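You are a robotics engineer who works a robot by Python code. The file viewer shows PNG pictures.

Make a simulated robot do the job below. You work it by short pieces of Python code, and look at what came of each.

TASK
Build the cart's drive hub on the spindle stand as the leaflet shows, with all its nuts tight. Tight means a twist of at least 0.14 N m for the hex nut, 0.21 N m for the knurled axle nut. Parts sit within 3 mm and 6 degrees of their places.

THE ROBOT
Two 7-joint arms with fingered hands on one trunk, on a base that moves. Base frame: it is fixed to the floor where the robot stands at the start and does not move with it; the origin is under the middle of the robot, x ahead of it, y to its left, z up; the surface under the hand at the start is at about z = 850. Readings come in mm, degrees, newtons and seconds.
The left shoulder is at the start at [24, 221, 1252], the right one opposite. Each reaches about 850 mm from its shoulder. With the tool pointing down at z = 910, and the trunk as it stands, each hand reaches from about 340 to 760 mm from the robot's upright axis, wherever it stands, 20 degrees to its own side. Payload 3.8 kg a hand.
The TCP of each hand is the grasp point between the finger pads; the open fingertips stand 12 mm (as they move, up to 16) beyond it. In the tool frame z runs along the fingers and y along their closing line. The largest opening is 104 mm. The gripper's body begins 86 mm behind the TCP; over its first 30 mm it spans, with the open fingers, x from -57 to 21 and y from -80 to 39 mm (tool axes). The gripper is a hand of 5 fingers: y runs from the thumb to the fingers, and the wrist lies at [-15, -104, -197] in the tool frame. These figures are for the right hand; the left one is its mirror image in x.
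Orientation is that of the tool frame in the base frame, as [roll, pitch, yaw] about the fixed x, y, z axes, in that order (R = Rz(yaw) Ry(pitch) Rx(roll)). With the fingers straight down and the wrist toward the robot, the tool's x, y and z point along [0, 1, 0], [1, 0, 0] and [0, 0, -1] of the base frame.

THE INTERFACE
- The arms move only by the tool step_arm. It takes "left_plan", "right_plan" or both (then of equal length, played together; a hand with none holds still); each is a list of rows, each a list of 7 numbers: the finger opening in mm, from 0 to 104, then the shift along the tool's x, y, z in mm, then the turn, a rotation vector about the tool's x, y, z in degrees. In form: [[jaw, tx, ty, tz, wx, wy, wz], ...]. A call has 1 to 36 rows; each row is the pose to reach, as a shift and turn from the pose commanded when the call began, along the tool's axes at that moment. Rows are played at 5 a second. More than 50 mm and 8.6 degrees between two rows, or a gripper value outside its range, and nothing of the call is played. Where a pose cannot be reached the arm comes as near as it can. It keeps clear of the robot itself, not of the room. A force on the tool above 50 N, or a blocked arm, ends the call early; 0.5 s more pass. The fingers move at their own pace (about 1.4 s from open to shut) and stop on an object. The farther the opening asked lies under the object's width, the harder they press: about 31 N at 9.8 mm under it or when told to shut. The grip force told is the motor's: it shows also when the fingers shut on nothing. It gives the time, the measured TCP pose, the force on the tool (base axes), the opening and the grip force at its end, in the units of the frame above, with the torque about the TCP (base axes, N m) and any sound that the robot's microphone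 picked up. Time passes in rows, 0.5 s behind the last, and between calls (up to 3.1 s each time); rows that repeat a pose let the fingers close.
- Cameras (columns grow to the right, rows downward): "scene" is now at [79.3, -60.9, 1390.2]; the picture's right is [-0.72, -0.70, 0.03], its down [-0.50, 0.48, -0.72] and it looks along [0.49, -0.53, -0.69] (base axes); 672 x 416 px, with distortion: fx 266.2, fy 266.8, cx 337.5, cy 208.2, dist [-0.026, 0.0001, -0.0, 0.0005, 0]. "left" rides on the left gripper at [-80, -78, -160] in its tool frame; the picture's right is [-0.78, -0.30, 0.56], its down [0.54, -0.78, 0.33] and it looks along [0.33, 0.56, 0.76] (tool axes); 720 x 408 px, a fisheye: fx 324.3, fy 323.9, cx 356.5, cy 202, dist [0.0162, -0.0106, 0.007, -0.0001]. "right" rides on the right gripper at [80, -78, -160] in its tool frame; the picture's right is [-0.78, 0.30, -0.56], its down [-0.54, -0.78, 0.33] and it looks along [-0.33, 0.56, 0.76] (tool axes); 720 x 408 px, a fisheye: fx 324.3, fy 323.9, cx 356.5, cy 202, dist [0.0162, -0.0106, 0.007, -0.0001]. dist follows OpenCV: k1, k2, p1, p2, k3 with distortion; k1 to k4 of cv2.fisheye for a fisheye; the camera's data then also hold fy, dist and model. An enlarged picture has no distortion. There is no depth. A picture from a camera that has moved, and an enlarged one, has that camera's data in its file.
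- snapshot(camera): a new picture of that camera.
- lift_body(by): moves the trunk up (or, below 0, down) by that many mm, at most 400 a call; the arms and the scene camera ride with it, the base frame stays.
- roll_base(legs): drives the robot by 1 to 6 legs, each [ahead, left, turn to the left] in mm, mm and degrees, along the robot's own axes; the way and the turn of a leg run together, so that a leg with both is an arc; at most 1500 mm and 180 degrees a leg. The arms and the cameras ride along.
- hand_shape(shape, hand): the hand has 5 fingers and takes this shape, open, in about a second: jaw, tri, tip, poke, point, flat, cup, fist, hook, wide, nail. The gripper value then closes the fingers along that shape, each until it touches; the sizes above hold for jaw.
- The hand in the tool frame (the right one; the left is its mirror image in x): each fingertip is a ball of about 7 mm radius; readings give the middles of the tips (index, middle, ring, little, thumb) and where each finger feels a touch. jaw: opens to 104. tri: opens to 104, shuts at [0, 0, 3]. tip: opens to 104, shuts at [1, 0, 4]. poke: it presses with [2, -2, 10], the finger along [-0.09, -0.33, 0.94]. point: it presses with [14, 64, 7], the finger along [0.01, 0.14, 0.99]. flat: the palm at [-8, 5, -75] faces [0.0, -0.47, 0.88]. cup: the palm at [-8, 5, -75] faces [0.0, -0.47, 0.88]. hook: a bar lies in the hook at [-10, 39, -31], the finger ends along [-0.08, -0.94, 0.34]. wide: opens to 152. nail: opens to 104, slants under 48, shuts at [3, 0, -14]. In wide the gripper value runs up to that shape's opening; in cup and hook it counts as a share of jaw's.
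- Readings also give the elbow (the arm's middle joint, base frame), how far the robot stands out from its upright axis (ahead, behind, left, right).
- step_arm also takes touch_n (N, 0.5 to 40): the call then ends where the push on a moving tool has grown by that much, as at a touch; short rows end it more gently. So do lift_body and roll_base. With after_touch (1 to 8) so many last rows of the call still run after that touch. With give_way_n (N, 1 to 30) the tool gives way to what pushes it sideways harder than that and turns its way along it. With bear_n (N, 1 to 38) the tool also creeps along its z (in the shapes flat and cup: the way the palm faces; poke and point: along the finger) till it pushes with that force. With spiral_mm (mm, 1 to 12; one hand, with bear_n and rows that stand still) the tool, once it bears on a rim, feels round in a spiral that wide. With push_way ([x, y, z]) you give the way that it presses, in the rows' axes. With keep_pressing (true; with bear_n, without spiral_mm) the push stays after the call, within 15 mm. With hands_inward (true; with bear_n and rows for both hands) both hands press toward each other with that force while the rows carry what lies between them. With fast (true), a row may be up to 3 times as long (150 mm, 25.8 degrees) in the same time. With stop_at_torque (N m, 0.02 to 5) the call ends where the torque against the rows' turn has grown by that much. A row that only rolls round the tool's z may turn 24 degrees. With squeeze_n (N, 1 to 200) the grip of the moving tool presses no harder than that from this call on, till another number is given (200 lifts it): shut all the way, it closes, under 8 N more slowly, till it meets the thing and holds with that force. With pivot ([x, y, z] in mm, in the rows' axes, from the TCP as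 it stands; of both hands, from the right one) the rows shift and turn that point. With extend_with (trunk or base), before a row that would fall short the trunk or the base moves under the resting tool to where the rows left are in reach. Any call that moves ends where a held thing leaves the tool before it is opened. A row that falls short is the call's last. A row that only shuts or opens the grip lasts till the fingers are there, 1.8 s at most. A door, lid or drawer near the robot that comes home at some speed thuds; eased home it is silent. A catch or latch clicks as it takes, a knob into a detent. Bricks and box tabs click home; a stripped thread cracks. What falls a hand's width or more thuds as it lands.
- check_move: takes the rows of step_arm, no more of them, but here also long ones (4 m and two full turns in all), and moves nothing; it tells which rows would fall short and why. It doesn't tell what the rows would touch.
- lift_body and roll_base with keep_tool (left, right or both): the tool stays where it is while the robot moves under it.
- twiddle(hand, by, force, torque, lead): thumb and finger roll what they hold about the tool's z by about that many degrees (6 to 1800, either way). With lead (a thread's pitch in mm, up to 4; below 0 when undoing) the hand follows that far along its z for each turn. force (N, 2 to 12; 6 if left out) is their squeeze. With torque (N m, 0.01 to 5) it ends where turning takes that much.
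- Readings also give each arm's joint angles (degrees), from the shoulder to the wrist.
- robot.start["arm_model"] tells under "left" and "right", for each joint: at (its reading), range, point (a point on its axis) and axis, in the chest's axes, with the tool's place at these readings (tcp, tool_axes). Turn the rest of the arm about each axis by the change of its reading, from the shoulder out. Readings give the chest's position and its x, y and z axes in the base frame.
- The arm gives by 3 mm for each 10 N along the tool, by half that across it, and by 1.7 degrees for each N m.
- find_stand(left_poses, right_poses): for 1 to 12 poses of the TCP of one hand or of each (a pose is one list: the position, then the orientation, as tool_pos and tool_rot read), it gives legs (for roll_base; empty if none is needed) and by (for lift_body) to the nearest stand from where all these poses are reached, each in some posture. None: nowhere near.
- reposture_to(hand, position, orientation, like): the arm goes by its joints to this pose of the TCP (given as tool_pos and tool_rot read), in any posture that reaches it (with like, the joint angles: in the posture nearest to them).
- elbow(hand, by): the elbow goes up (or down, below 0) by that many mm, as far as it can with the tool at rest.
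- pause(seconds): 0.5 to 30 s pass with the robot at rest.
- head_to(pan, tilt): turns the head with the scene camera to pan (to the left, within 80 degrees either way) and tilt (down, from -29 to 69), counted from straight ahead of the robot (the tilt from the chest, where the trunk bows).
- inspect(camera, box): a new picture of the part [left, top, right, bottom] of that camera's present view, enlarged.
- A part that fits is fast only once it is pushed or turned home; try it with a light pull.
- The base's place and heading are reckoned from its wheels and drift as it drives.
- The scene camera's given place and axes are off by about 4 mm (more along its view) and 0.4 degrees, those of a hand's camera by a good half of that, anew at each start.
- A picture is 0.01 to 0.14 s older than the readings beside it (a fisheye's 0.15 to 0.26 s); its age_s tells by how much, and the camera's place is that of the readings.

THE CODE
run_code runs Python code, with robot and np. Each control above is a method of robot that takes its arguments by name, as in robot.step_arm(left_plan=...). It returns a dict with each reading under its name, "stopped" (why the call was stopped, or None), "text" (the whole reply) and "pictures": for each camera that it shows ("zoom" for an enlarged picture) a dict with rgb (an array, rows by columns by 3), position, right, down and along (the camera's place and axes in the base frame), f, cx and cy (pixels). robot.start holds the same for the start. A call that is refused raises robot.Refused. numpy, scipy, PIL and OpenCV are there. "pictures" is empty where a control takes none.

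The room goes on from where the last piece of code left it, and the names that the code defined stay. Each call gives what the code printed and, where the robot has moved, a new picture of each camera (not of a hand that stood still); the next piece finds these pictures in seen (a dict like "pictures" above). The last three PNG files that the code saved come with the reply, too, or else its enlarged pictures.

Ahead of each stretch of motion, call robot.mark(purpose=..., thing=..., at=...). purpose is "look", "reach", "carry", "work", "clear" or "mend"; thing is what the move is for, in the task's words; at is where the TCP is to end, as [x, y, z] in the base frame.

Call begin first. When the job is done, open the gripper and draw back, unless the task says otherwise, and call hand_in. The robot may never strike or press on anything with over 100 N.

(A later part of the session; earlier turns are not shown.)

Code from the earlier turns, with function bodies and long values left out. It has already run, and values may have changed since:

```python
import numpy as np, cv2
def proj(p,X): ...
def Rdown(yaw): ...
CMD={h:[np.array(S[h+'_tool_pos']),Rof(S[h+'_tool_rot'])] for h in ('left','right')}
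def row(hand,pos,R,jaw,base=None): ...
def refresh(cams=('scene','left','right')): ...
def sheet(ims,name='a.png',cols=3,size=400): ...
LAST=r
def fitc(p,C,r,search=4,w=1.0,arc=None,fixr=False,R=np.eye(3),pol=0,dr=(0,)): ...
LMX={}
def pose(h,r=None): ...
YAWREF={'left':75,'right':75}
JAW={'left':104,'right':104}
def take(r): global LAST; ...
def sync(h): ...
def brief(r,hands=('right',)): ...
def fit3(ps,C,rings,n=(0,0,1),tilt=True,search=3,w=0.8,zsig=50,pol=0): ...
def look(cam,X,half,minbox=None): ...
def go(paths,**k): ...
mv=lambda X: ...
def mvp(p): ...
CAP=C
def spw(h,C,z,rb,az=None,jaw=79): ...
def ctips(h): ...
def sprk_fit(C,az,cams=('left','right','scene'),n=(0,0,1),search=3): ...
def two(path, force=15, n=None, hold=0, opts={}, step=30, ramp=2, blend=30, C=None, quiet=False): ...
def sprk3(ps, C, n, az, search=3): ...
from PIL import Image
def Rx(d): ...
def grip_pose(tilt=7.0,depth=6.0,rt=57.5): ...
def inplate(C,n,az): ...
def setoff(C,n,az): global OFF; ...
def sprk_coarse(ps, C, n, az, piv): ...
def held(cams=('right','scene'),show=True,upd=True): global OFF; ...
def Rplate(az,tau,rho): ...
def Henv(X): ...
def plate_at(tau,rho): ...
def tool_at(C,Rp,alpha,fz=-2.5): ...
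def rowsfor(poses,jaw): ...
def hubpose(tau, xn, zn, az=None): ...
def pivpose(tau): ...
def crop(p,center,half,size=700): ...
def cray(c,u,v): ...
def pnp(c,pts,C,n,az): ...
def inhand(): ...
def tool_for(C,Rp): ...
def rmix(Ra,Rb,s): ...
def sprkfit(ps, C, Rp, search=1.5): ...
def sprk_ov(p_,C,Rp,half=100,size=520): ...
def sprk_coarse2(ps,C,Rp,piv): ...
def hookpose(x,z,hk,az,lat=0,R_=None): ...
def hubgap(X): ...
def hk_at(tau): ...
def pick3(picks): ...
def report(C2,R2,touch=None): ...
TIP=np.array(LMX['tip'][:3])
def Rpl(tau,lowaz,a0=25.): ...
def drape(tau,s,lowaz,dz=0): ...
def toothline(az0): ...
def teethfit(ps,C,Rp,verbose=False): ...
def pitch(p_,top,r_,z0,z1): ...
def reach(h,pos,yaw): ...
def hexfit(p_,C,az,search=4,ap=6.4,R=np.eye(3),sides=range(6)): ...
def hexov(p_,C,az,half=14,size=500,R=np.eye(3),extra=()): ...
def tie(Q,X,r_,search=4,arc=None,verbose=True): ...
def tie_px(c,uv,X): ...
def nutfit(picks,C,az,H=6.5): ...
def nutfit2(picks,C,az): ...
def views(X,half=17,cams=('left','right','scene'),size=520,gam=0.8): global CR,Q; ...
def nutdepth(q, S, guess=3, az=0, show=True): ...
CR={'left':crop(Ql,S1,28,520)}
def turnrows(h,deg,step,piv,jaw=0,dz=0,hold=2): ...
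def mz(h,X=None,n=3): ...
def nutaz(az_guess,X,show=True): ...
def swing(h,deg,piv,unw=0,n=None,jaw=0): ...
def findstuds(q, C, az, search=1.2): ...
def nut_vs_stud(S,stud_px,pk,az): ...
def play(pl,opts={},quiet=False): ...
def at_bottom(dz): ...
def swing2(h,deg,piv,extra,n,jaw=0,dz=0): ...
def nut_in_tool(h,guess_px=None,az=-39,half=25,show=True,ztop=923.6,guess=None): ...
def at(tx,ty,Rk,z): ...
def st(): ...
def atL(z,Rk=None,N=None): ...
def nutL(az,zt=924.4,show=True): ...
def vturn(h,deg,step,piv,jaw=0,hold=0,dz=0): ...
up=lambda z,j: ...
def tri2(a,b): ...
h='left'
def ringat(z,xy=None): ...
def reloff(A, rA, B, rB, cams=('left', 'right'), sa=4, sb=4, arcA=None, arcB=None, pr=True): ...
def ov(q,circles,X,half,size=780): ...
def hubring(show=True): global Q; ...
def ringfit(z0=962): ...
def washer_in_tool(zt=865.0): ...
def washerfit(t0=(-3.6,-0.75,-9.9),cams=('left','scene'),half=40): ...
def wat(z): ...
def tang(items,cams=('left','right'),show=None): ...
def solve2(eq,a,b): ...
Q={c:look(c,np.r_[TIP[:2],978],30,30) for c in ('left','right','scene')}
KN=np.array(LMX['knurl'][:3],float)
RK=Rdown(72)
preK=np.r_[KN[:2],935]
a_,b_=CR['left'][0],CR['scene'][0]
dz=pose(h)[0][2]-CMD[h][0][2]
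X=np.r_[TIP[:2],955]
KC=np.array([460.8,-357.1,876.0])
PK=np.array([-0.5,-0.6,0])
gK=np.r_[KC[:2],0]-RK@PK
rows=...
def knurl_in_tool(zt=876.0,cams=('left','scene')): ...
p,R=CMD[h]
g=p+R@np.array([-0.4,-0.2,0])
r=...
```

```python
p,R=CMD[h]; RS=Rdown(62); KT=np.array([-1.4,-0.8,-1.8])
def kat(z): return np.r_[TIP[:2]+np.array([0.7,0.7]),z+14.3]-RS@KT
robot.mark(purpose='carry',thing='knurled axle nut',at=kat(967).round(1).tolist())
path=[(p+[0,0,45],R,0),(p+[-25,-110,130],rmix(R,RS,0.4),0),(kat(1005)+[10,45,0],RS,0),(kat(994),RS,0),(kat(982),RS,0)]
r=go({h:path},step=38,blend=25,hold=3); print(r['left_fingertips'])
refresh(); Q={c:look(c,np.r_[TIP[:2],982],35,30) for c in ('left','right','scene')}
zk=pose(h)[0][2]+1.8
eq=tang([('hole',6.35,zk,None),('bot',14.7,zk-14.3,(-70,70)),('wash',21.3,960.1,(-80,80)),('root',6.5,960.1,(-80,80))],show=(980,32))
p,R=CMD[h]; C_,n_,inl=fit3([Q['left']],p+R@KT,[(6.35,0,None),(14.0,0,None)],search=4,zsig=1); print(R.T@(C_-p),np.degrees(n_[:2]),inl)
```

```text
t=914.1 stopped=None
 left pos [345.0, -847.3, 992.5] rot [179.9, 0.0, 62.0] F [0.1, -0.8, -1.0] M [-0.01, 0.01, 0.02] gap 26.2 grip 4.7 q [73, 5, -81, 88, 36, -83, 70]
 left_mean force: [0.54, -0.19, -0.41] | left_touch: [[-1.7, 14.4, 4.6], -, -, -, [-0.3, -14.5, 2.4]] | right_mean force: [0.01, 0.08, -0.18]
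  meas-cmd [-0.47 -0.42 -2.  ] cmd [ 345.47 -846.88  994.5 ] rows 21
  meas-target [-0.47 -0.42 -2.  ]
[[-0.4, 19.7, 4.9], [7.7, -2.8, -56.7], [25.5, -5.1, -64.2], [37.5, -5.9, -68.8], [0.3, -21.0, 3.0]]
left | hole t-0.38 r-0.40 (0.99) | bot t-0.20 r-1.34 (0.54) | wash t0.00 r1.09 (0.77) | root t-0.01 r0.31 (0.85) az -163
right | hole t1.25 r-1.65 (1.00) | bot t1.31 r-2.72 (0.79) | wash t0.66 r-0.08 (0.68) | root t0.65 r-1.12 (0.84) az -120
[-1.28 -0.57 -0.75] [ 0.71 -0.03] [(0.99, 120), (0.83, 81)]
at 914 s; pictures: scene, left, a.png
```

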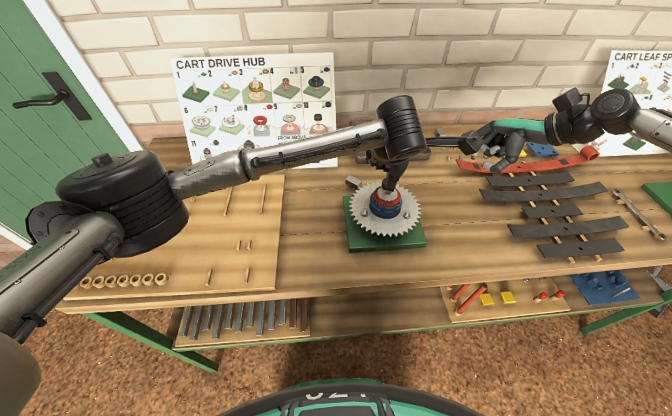

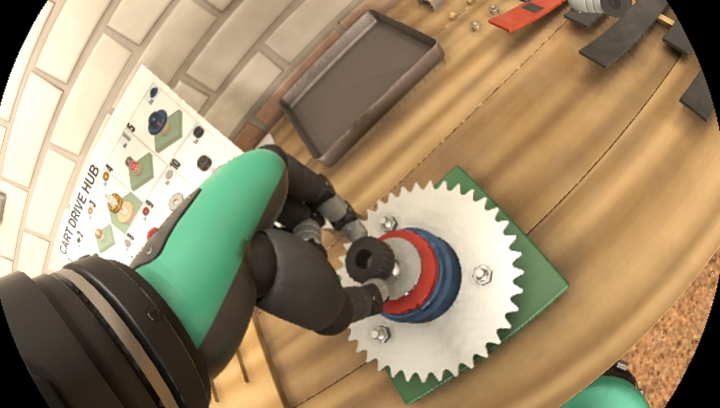

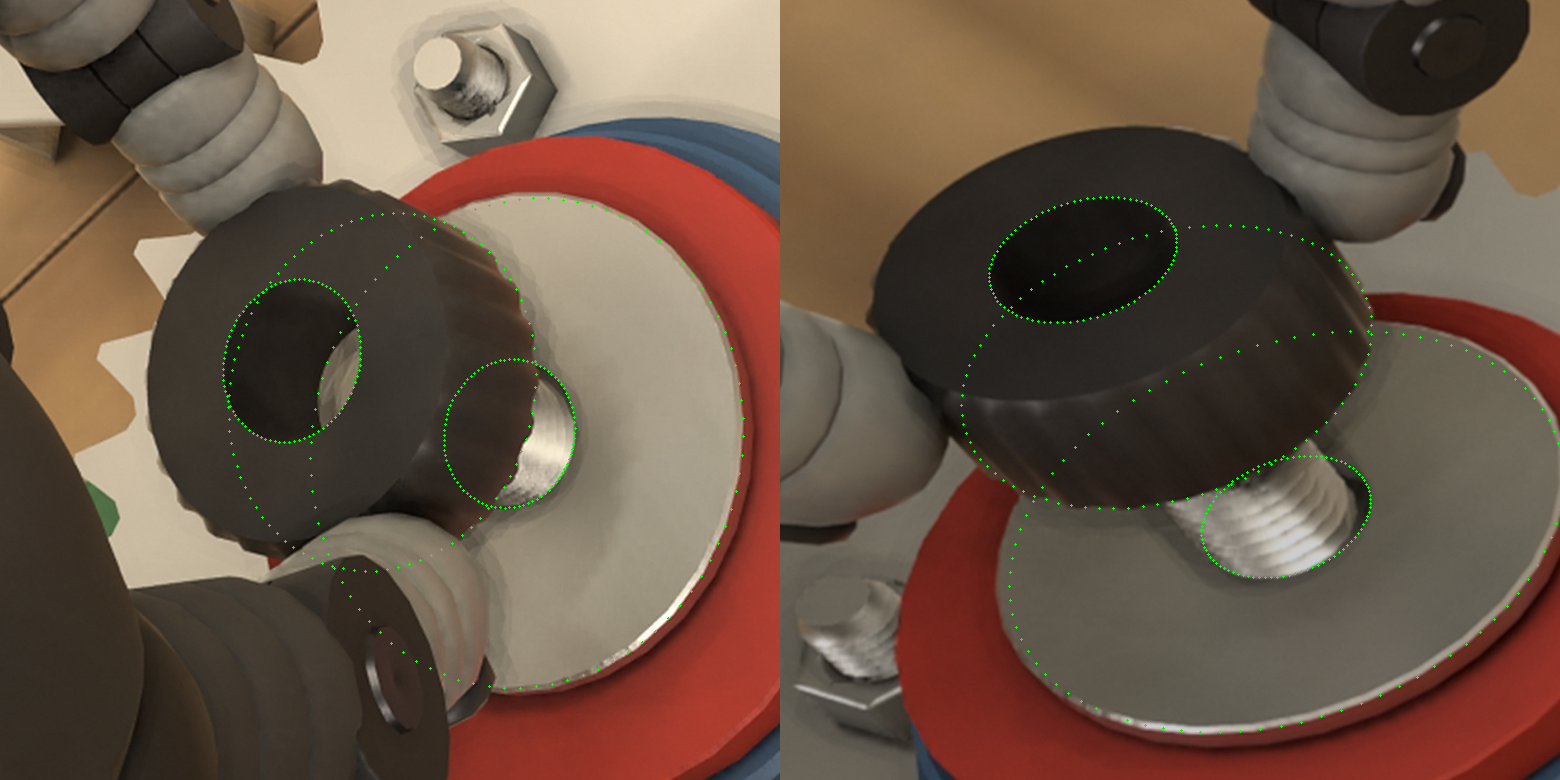

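```python
p,R=CMD[h]; z0=p[2]
rows=[row(h,p+np.array([-1.3,-0.4,-d]),R,0,CMD[h]) for d in (0.5,1.5,2.7,4,5.3,6.6,8,9.5,11,12.5,14,15.5,17,18.5,20,21,21)]
r=play({'left_plan':rows},{'touch_n':1.6}); print('down',z0-CMD[h][0][2],'nut bottom',pose(h)[0][2]+1.3-14.3)
refresh(); Q={c:look(c,np.r_[TIP[:2],975],35,30) for c in ('left','right','scene')}
zk=pose(h)[0][2]+1.3
eq=tang([('hole',6.35,zk,None),('bot',14.7,zk-14.3,(-70,70)),('wash',21.3,960.1,(-80,80))],show=(972,32))
```

```text
t=917.2 stopped=stopped in row 13 (left hand): the force on the tool changed by as much as was asked; the commanded pose now lies on the row's line, as far along as the tool got
 left pos [343.2, -848.2, 981.7] rot [179.8, 0.0, 62.0] F [0.3, -0.1, -0.4] M [-0.01, 0.0, 0.01] gap 26.1 grip 4.1 q [73, 5, -82, 87, 35, -82, 71]
 left_touch: [[-1.2, 14.8, 3.4], -, -, -, [0.1, -14.5, 3.2]]
  meas-cmd [-1.17 -1.1   0.56] cmd [ 344.37 -847.1   981.14] rows 17
down 13.355508755278379 nut bottom 968.7
left | hole t-0.75 r0.57 (0.77) | bot t0.55 r0.62 (0.56) | wash t-0.11 r-0.38 (0.73) az -163
right | hole t-0.10 r0.79 (0.83) | bot t-0.09 r-0.36 (0.73) | wash t0.71 r-0.12 (0.72) az -120
at 917 s; pictures: scene, left, a.png
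```

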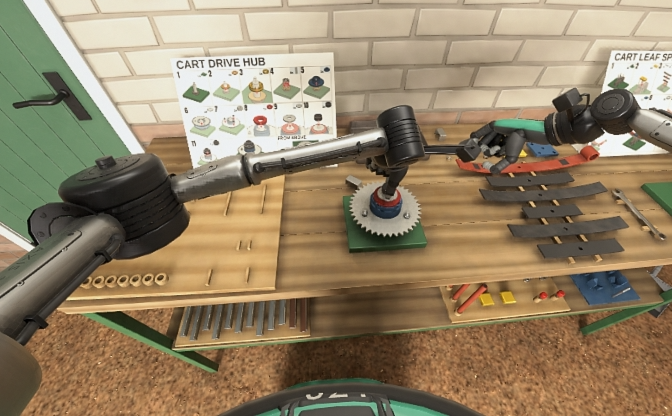

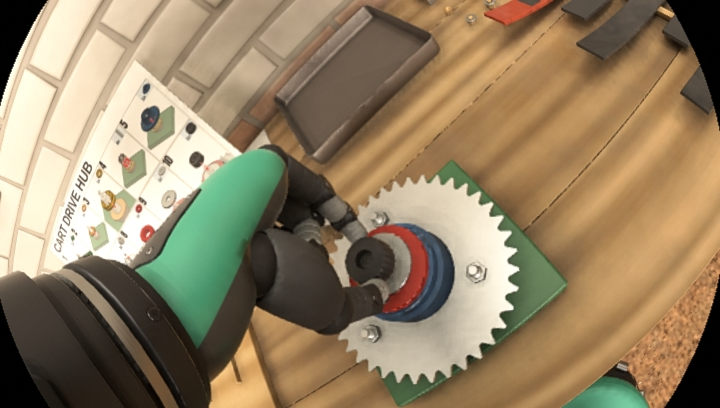

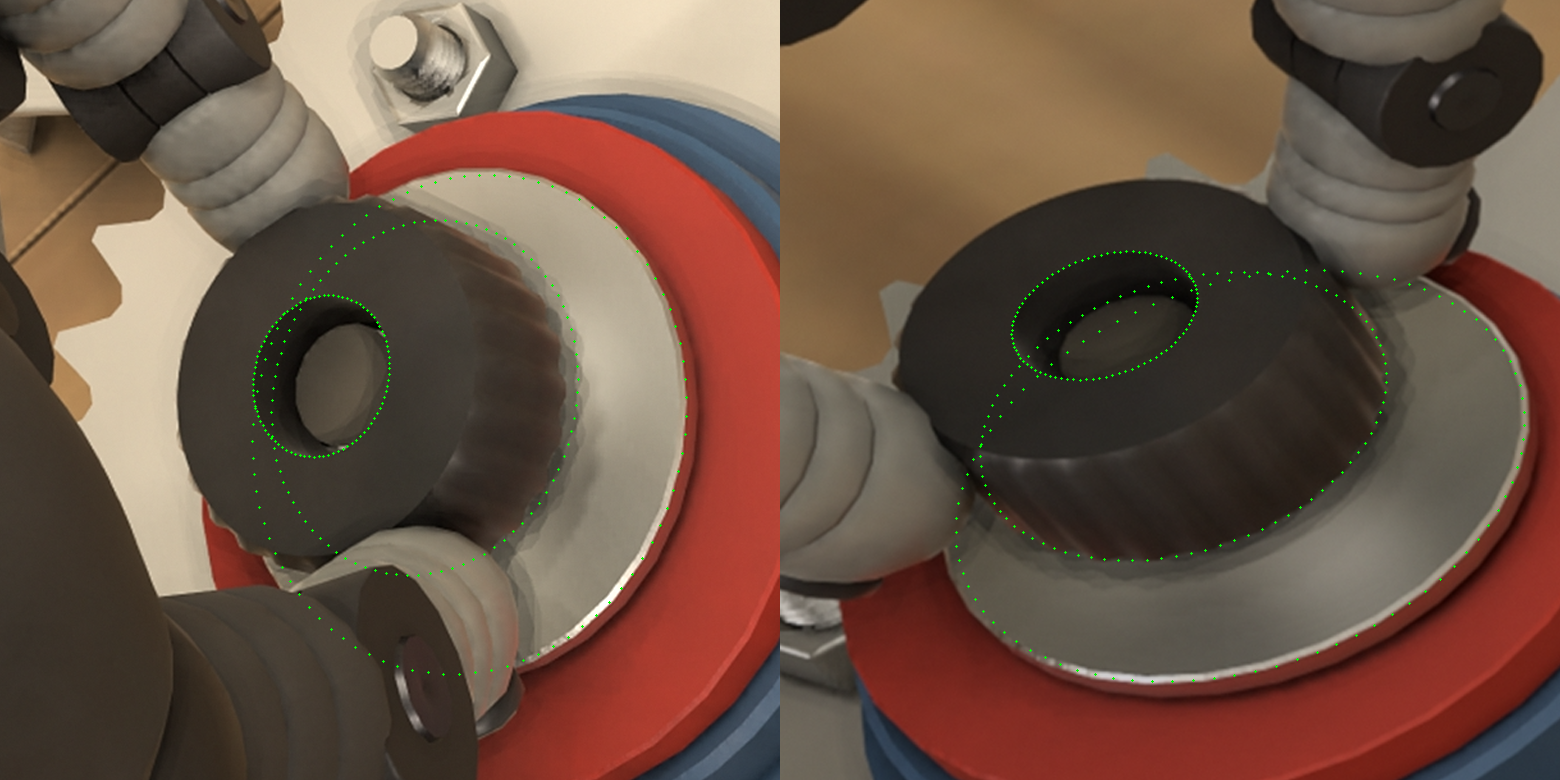

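```python
robot.mark(purpose='work',thing='knurled axle nut',at=(CMD[h][0]+[0,0,-7.5]).round(1).tolist())
r=robot.twiddle(hand='left',by=720,force=7,lead=1.75); take(r); brief(r,('left',))
old=CMD[h][0].copy(); sync(h); print(CMD[h][0]-old)
def knurlh(guess):
    global Q
    refresh(); Q={c:look(c,np.r_[TIP[:2],975],35,30) for c in ('left','right','scene')}
    eq=tang([('hole',6.35,guess,None),('tip',4.96,977.2,(110,250)),('wash',21.3,960.1,(-80,80))],show=(972,30))
    for c in eq:
        q=Q[c]; v=q['position']-TIP; sl=np.hypot(*v[:2])/v[2]; print(c,'nut top z',round(guess-(eq[c][1]['hole'][1]-eq[c][1]['tip'][1])/sl,2))
knurlh(979)
```

```text
t=955.1 stopped=None
 left pos [344.5, -848.6, 977.8] rot [179.9, 0.0, 62.0] F [-0.6, -0.1, 0.0] M [-0.02, -0.03, -0.01] gap 35.4 grip 0.1 q [73, 5, -83, 87, 35, -81, 71]
 fingers rolled: 721.0 | strokes: 19
[ 0.   -0.05 -3.93]
left | hole t-0.40 r2.48 (0.88) | tip t-0.38 r0.52 (1.00) | wash t0.29 r0.75 (0.73) az -163
right | hole t-0.19 r1.94 (0.57) | tip t-0.17 r-1.05 (1.00) | wash t0.75 r-0.08 (0.71) az -120
left nut top z 976.16
right nut top z 976.01
at 955 s; pictures: scene, left, a.png
```

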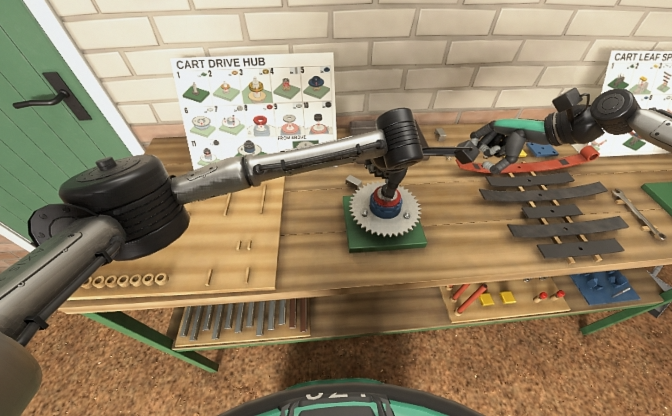

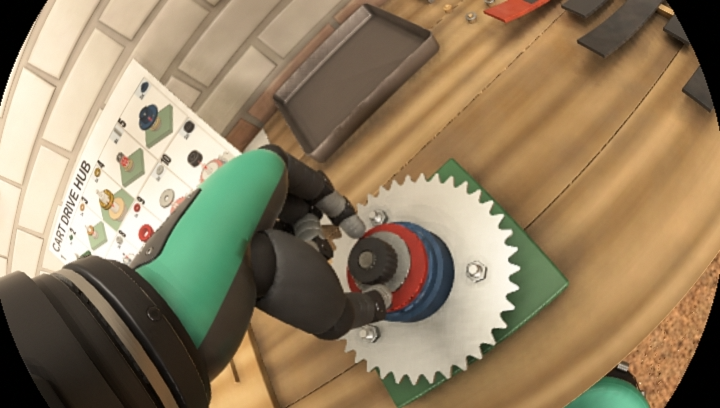

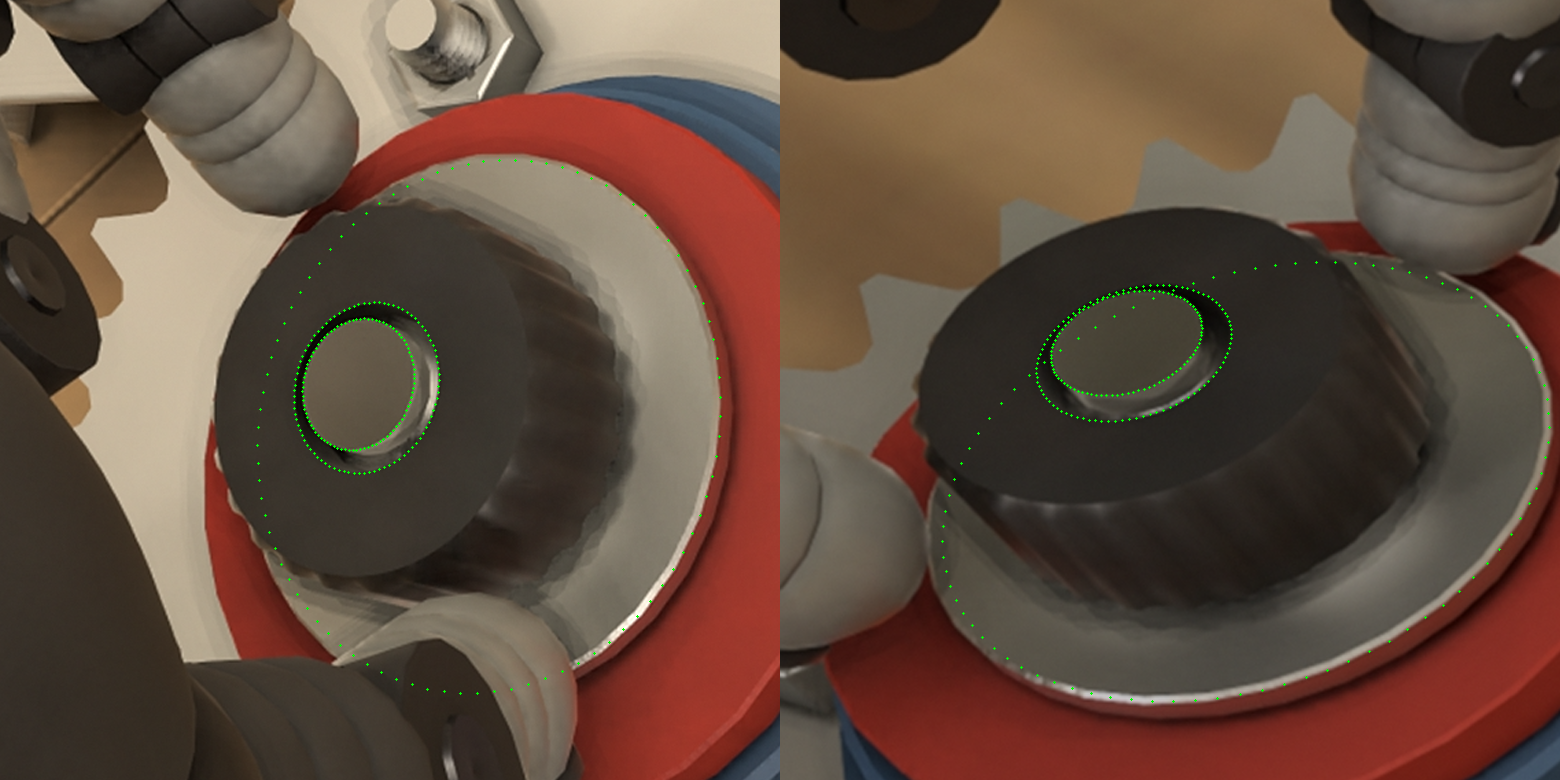

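```python
p,R=CMD[h]; JAW[h]=35.4
r=play({'left_plan':[row(h,p+[0,0,-2.8],R,39,CMD[h])]*2},quiet=True)
r=robot.twiddle(hand='left',by=720,force=10,lead=1.75,torque=0.32); take(r); brief(r,('left',))
old=CMD[h][0].copy(); sync(h); print(CMD[h][0]-old)
knurlh(974.5)
```

```text
t=1014.9 stopped=the grip shut on nothing
 left pos [368.4, -847.4, 975.5] rot [179.8, -0.6, 27.6] F [0.8, -0.4, -0.4] M [-0.01, 0.0, 0.03] gap 0.0 grip 10.5 q [68, 11, -74, 84, 49, -64, 25]
 left_mean force: [0.02, 0.08, 0.03] | right_mean force: [-0.05, 0.0, 0.12] | fingers rolled: 657.0 | strokes: 17 | stopped: the grip shut on nothing
[23.58  0.32  2.75]
left | hole t-0.41 r1.31 (0.62) | tip t-0.18 r1.47 (1.00) | wash t-0.34 r1.17 (0.68) az 159
right | hole t-0.26 r-0.90 (0.46) | tip t-0.17 r-1.13 (1.00) | wash t0.63 r-0.11 (0.75) az -120
left nut top z 974.78
right nut top z 974.27
at 1015 s; pictures: scene, left, a.png
```

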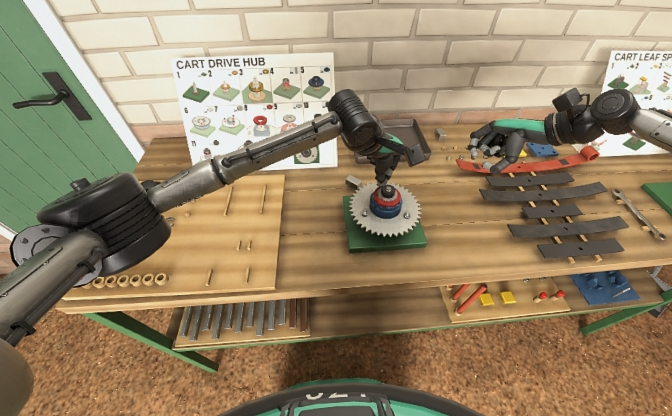

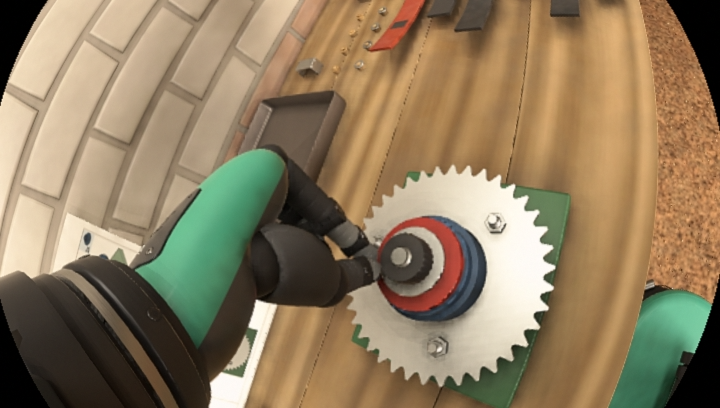

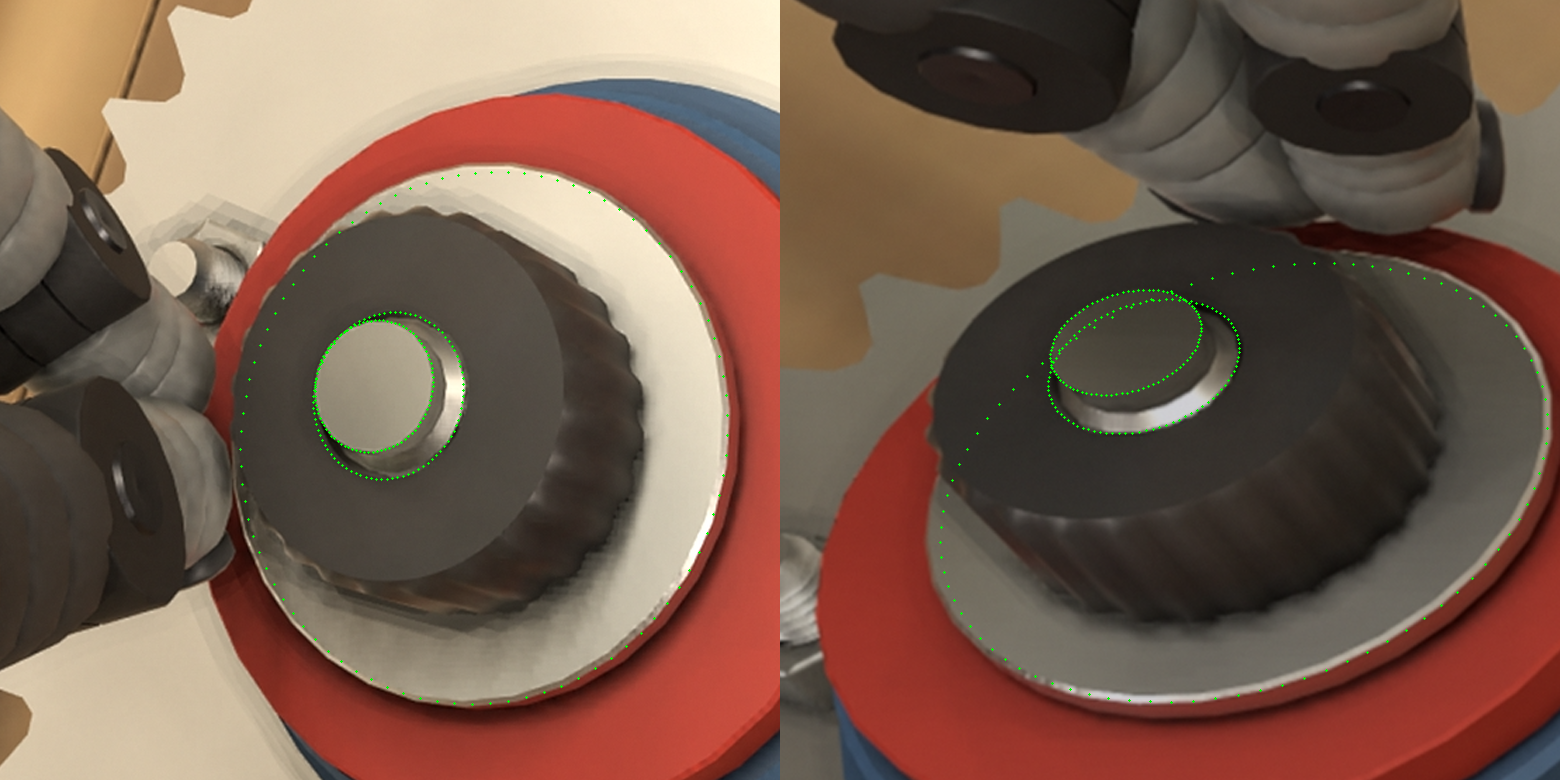

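```python
p,R=CMD[h]; JAW[h]=0; YAWREF[h]=27.6; RT3=Rdown(80); c0=np.r_[TIP[:2],0]-RT3@np.array([-0.2,-0.8,0])
robot.mark(purpose='mend',thing='knurled axle nut',at=np.r_[c0[:2],974].round(1).tolist())
r=go({h:[(p+[2,0,20],R,0),(np.r_[c0[:2],998],RT3,20)]},step=14,astep=8,blend=8,ramp=1,quiet=True)
r=robot.hand_shape(shape='tri',hand='left'); take(r); JAW[h]=104
p,R=CMD[h]
rows=[row(h,np.r_[c0[:2],z],RT3,j,CMD[h]) for z,j in ((997,88),(995,72),(992,56),(987,44),(981,44),(976,44),(974,44),(974,44),(974,44),(974,44))]
r=play({'left_plan':rows}); print(r['left_fingertips'])
t=knurl_in_tool(zt=974.5,cams=('left','right','scene'))
```

```text
t=1021.0 stopped=None
 left pos [343.8, -847.8, 973.5] rot [-180.0, -0.2, 79.9] F [0.1, 0.6, -0.3] M [-0.02, 0.03, -0.01] gap 43.7 grip 0.1 q [68, -2, -78, 81, 27, -94, 83]
 left_mean force: [0.09, -0.16, -0.35] | right_mean force: [0.03, -0.06, -0.04]
  meas-cmd [-0.43  0.59 -0.5 ] cmd [ 344.23 -848.39  974.  ] rows 10
[[-8.9, 29.1, 4.2], [8.2, 29.4, 4.5], [25.4, -6.4, -54.9], [36.0, -8.4, -61.4], [0.3, -29.5, 3.0]]
nut in tool [-0.53 -0.72 -1.  ] 0.53
at 1021 s; pictures: scene, left, a.png
```

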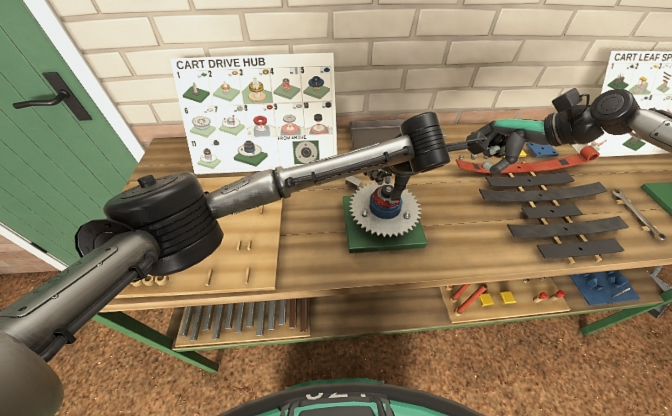

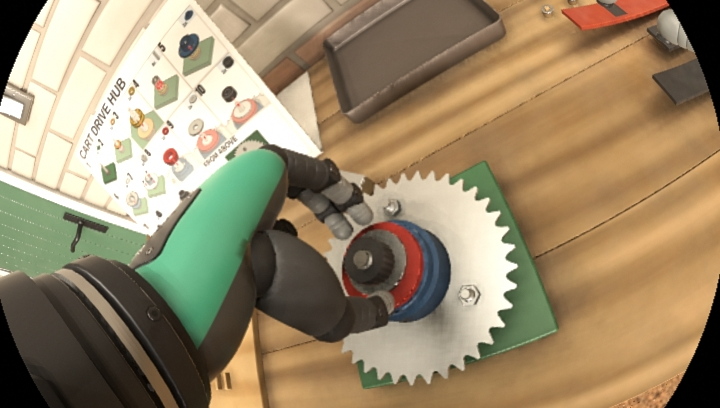

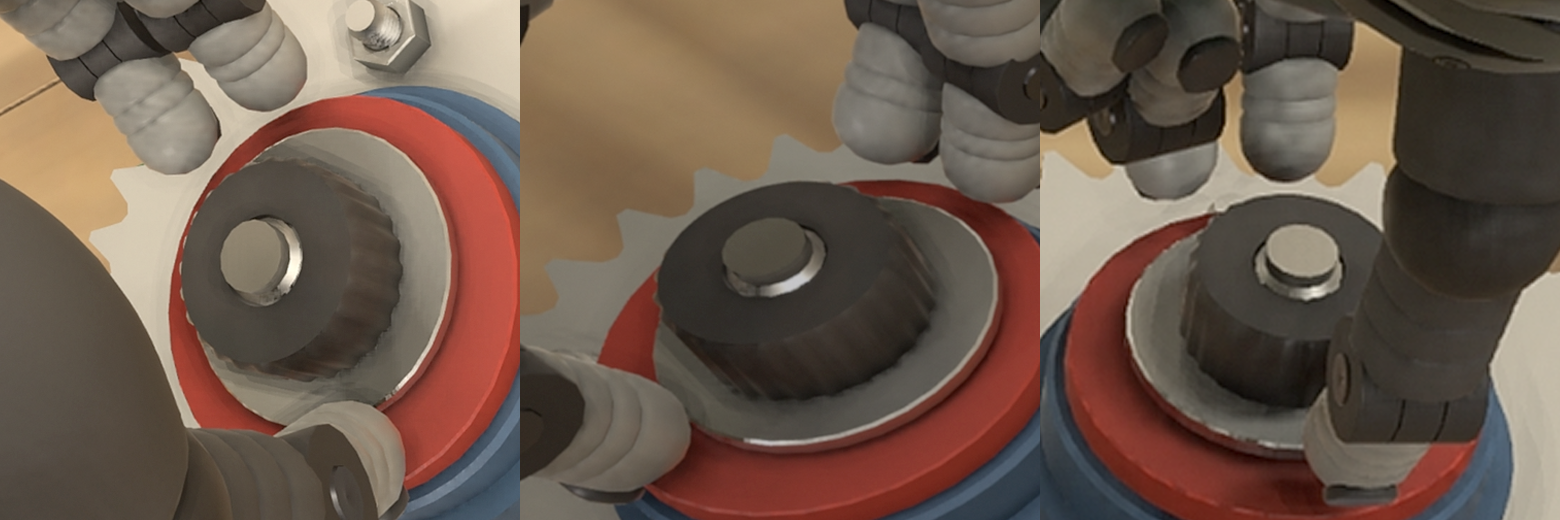

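```python
robot.mark(purpose='work',thing='knurled axle nut, tightened',at=CMD[h][0].round(1).tolist())
r=play({'left_plan':[[0.,0,0,0,0,0,0]]*4},{'squeeze_n':200})
piv=np.array([-0.4,-0.9,4.]); ims=[]
def stL():
    X=pose(h)[0]+pose(h)[1]@piv; m=mz(h,X,2)
    print('yaw',LAST['left_tool_rot'][2],'twist',m,'F',LAST['left_mean force'],'gap',LAST['left_finger_gap'],'grip',LAST['left_grasp_force'],LAST.get('left_touch'),(pose(h)[0]-CMD[h][0]).round(1))
    refresh(['right']); X=TIP-[0,0,10]; ims.append((255*(crop(look('right',X,30,30),X,22,400)[0]/255.)**0.6).astype(np.uint8)); return np.mean(m)
m=stL()
for k in range(5):
    r=play({'left_plan':vturn(h,9,3,piv)},quiet=True); m=stL()
    if m>0.29 or LAST['left_finger_gap']<12: break
sheet(ims,cols=min(4,len(ims)),size=400)
```

```text
t=1023.3 stopped=None
 left pos [345.1, -847.2, 973.1] rot [-179.9, -0.2, 79.9] F [-2.2, 2.3, 0.1] M [0.08, -0.07, 0.08] gap 18.7 grip 30.7 q [68, -2, -79, 81, 27, -94, 83]
 left_mean force: [-0.89, 0.38, 0.1] | left_touch: [[-8.0, 12.9, 3.8], [3.7, 12.6, 5.4], -, -, [-1.1, -14.0, 3.2]] | right_mean force: [-0.07, 0.13, 0.19]
  meas-cmd [ 0.87  1.19 -0.9 ] cmd [ 344.23 -848.39  974.  ] rows 4
yaw 79.7 twist [0.012, -0.041] F [-2.52, 0.94, -0.18] gap 18.6 grip 31.2 [[-7.4, 12.5, 4.5], [7.9, 13.2, 4.0], None, None, [0.3, -14.1, 3.4]] [-1.3  1.  -0.7]
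yaw 71.2 twist [0.052, 0.101] F [-3.69, 2.14, 0.14] gap 18.3 grip 30.4 [[-9.4, 13.0, 2.5], [7.7, 12.0, 4.2], None, None, [-2.0, -14.1, 2.7]] [-0.7  0.5 -1.4]
yaw 62.5 twist [0.281, 0.289] F [-2.6, 0.51, -0.09] gap 18.6 grip 31.0 [[-8.8, 12.7, 2.7], [8.0, 10.5, 5.9], None, None, [-1.4, -13.5, 3.0]] [-0.5  1.1 -1.4]
resync left [ 0.39  0.64 -0.37] None
yaw 53.6 twist [-0.0, 0.099] F [14.51, -9.29, -0.28] gap 0.7 grip 30.9 [[-9.3, 5.0, 3.5], None, None, None, None] [ 7.1 -2.9 -0.5]
at 1031 s; pictures: scene, left, a.png
```

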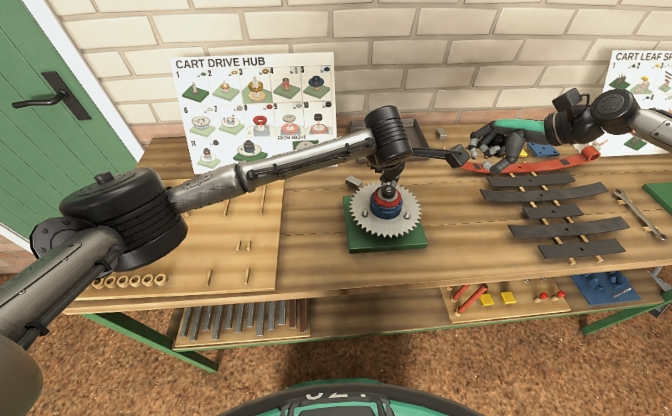

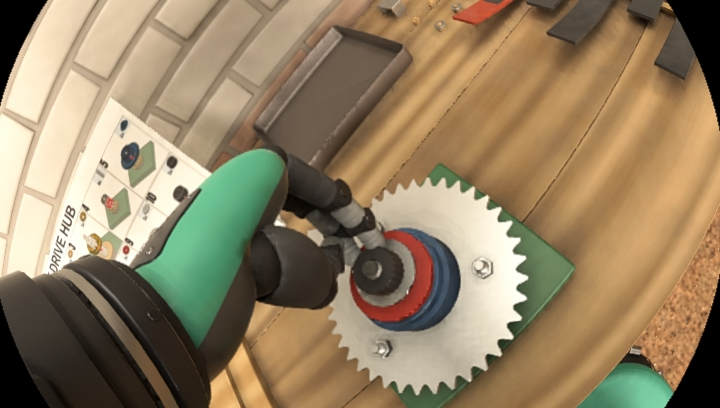

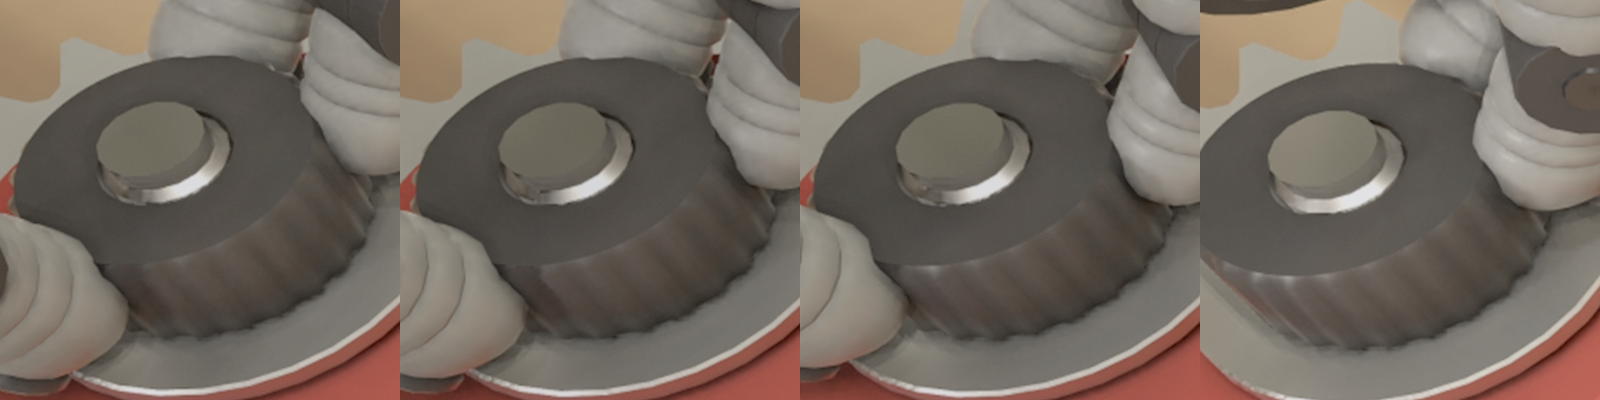

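```python
p,R=CMD[h]
robot.mark(purpose='clear',thing='knurled axle nut',at=(p+[0,0,40]).round(1).tolist())
r=play({'left_plan':[row(h,p+np.array(d),R,j,CMD[h]) for d,j in (((3,-1,1),20),((4,-2,6),44),((3,-1,16),50),((2,0,30),54),((2,0,40),56))]},{'squeeze_n':15}); print(r['left_fingertips'])
refresh(); Q={c:look(c,np.r_[TIP[:2],950],60,30) for c in ('left','right','scene')}
for c in Q:
    dz=-(pose('left')[0][2]-CMD['left'][0][2]) if c=='left' else 0
    G=fitc(Q[c],TIP+[0,0,dz],4.96,search=6,fixr=True); print(c,(G['C']-TIP).round(2),round(G['inl'],2))
print(pose('right')[0],CMD['right'][0])
sheet([crop(Q[c],np.r_[TIP[:2],950],55,520)[0] for c in Q],cols=3,size=520)
```

```text
t=1032.2 stopped=None
 left pos [347.2, -848.9, 1014.4] rot [179.9, -0.3, 53.0] F [0.3, -0.4, -0.3] M [-0.02, 0.01, 0.01] gap 47.5 grip 0.1 q [73, 7, -77, 89, 38, -81, 59]
  meas-cmd [ 0.58 -0.69  0.77] cmd [ 346.62 -848.21 1013.63] rows 5
[[-8.8, 33.5, 3.6], [7.6, 33.2, 4.5], [25.3, -6.9, -55.6], [36.8, -8.3, -61.1], [0.2, -33.4, 2.3]]
left [-0.31  0.39 -0.77] 0.95
right [0.35 0.91 0.  ] 0.89
scene [-3.7   1.28  0.  ] 0.48
[  311.3 -1039.6  1009.7] [  312.65 -1039.01  1010.  ]
at 1032 s; pictures: scene, left, a.png
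```

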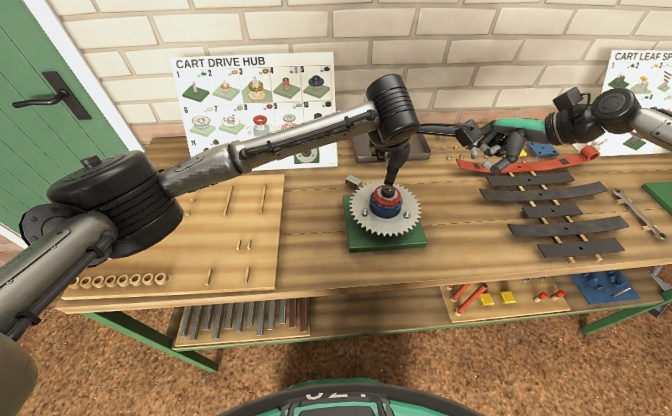

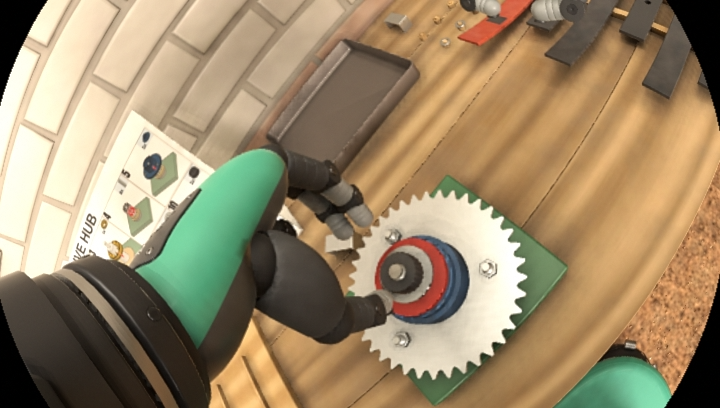

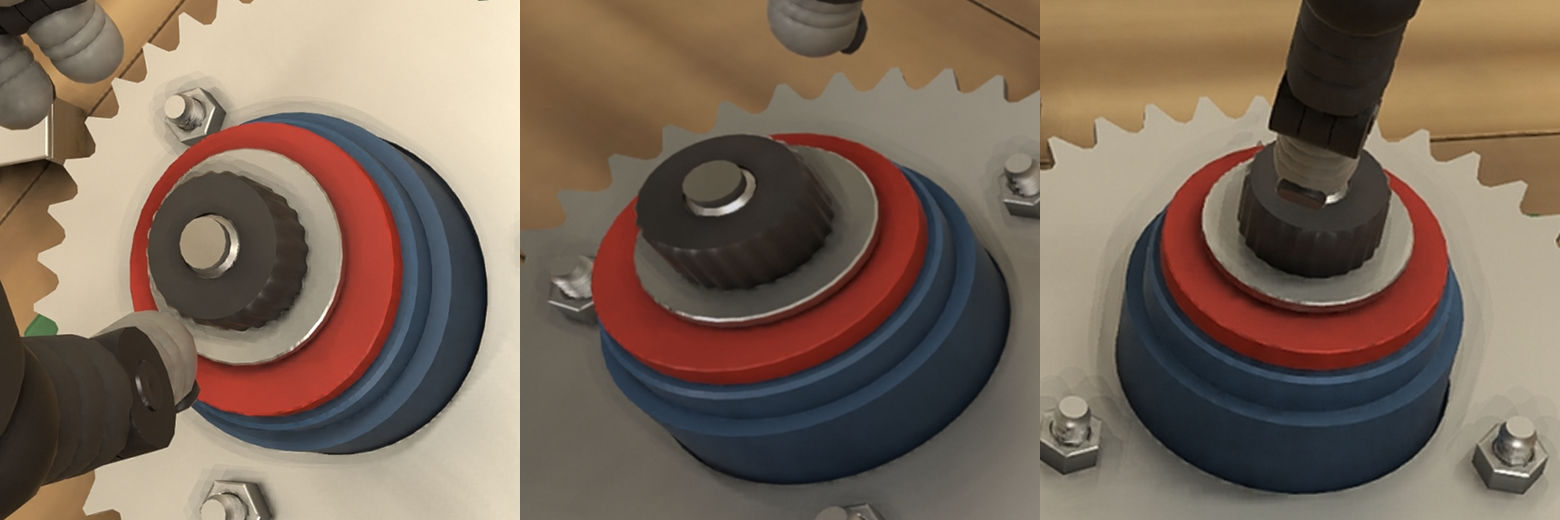

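```python
X=TIP-[0,0,10]; qn=look('right',X,30,30); imn,M=crop(qn,X,22,400); imn=(255*(imn/255.)**0.6).astype(np.uint8)
def band(im,shift=(0,0)):
    a=np.radians(np.linspace(-120-45,-120+55,400)); out=[]
    for z_ in np.linspace(972.5,963,20):
        P=np.stack([TIP[0]+0.3+14.6*np.cos(a),TIP[1]+0.9+14.6*np.sin(a),np.full_like(a,z_)],1); u=proj(qn,P)[:,:2]; w=(M@np.c_[u,np.ones(len(u))].T).T[:,:2]+shift
        out.append(cv2.remap(im.astype(np.float32).mean(2),w[None,:,0].astype(np.float32),w[None,:,1].astype(np.float32),cv2.INTER_LINEAR)[0])
    v=np.mean(out,0); v=v-cv2.GaussianBlur(v[None],(0,0),30)[0]; return v
def tipxy(im):
    t_=cv2.cvtColor(imn[95:185,90:215],cv2.COLOR_RGB2GRAY); s=cv2.matchTemplate(cv2.cvtColor(im,cv2.COLOR_RGB2GRAY),t_,cv2.TM_CCOEFF_NORMED); y,x=np.unravel_index(s.argmax(),s.shape); return np.array([x-90,y-95])
ang=np.linspace(-45,55,400)
for nm,im in list(zip('abcd',ims))+[('now',imn)]:
    sh=tipxy(im); v=band(im,sh); ps=np.arange(10,22,0.25); z=[np.sum(v*np.exp(2j*np.pi*ang/p_)) for p_ in ps]; k=np.argmax(np.abs(z)); z15=np.sum(v*np.exp(2j*np.pi*ang/15))
    print(nm,sh,'best pitch',ps[k],'phase deg',round(np.angle(z15)/2/np.pi*15,2),round(abs(z15)))
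CP=np.array(CAP[:3],float); qs=look('scene',CP,60)
sheet([ims[2],imn,crop(qs,CP-[0,0,18],60,400)[0]],cols=3,size=520)
```

```text
a [ 2 -4] best pitch 15.25 phase deg -5.16 602
b [ 4 -3] best pitch 15.5 phase deg -5.14 648
c [ 1 -2] best pitch 15.25 phase deg 7.5 1238
d [-26   6] best pitch 17.0 phase deg -7.22 201
now [0 0] best pitch 16.0 phase deg 0.97 404
at 1032 s; pictures: a.png
```

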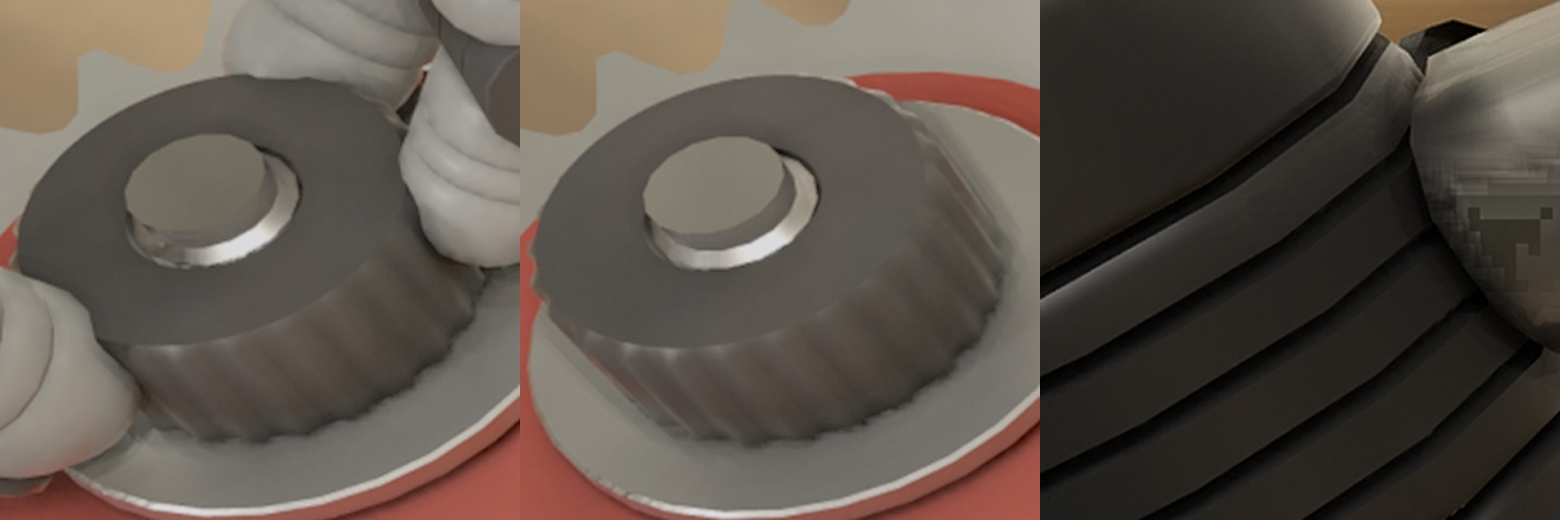

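```python
def unwrap(im,shift):
    a=np.radians(np.linspace(-120-60,-120+70,1040)); out=[]
    for z_ in np.linspace(976,957,150):
        P=np.stack([TIP[0]+0.3+14.6*np.cos(a),TIP[1]+0.9+14.6*np.sin(a),np.full_like(a,z_)],1); u=proj(qn,P)[:,:2]; w=(M@np.c_[u,np.ones(len(u))].T).T[:,:2]+shift
        out.append(cv2.remap(im,w[None,:,0].astype(np.float32),w[None,:,1].astype(np.float32),cv2.INTER_CUBIC)[0])
    o=np.array(out).astype(float); o=np.clip((o-60)*3.2,0,255).astype(np.uint8); o[:,::120]=[0,255,0]; return o
Image.fromarray(np.vstack([unwrap(im,tipxy(im)) for im in list(ims)+[imn]])).save('b.png')
```

```text
at 1032 s; pictures: b.png
```

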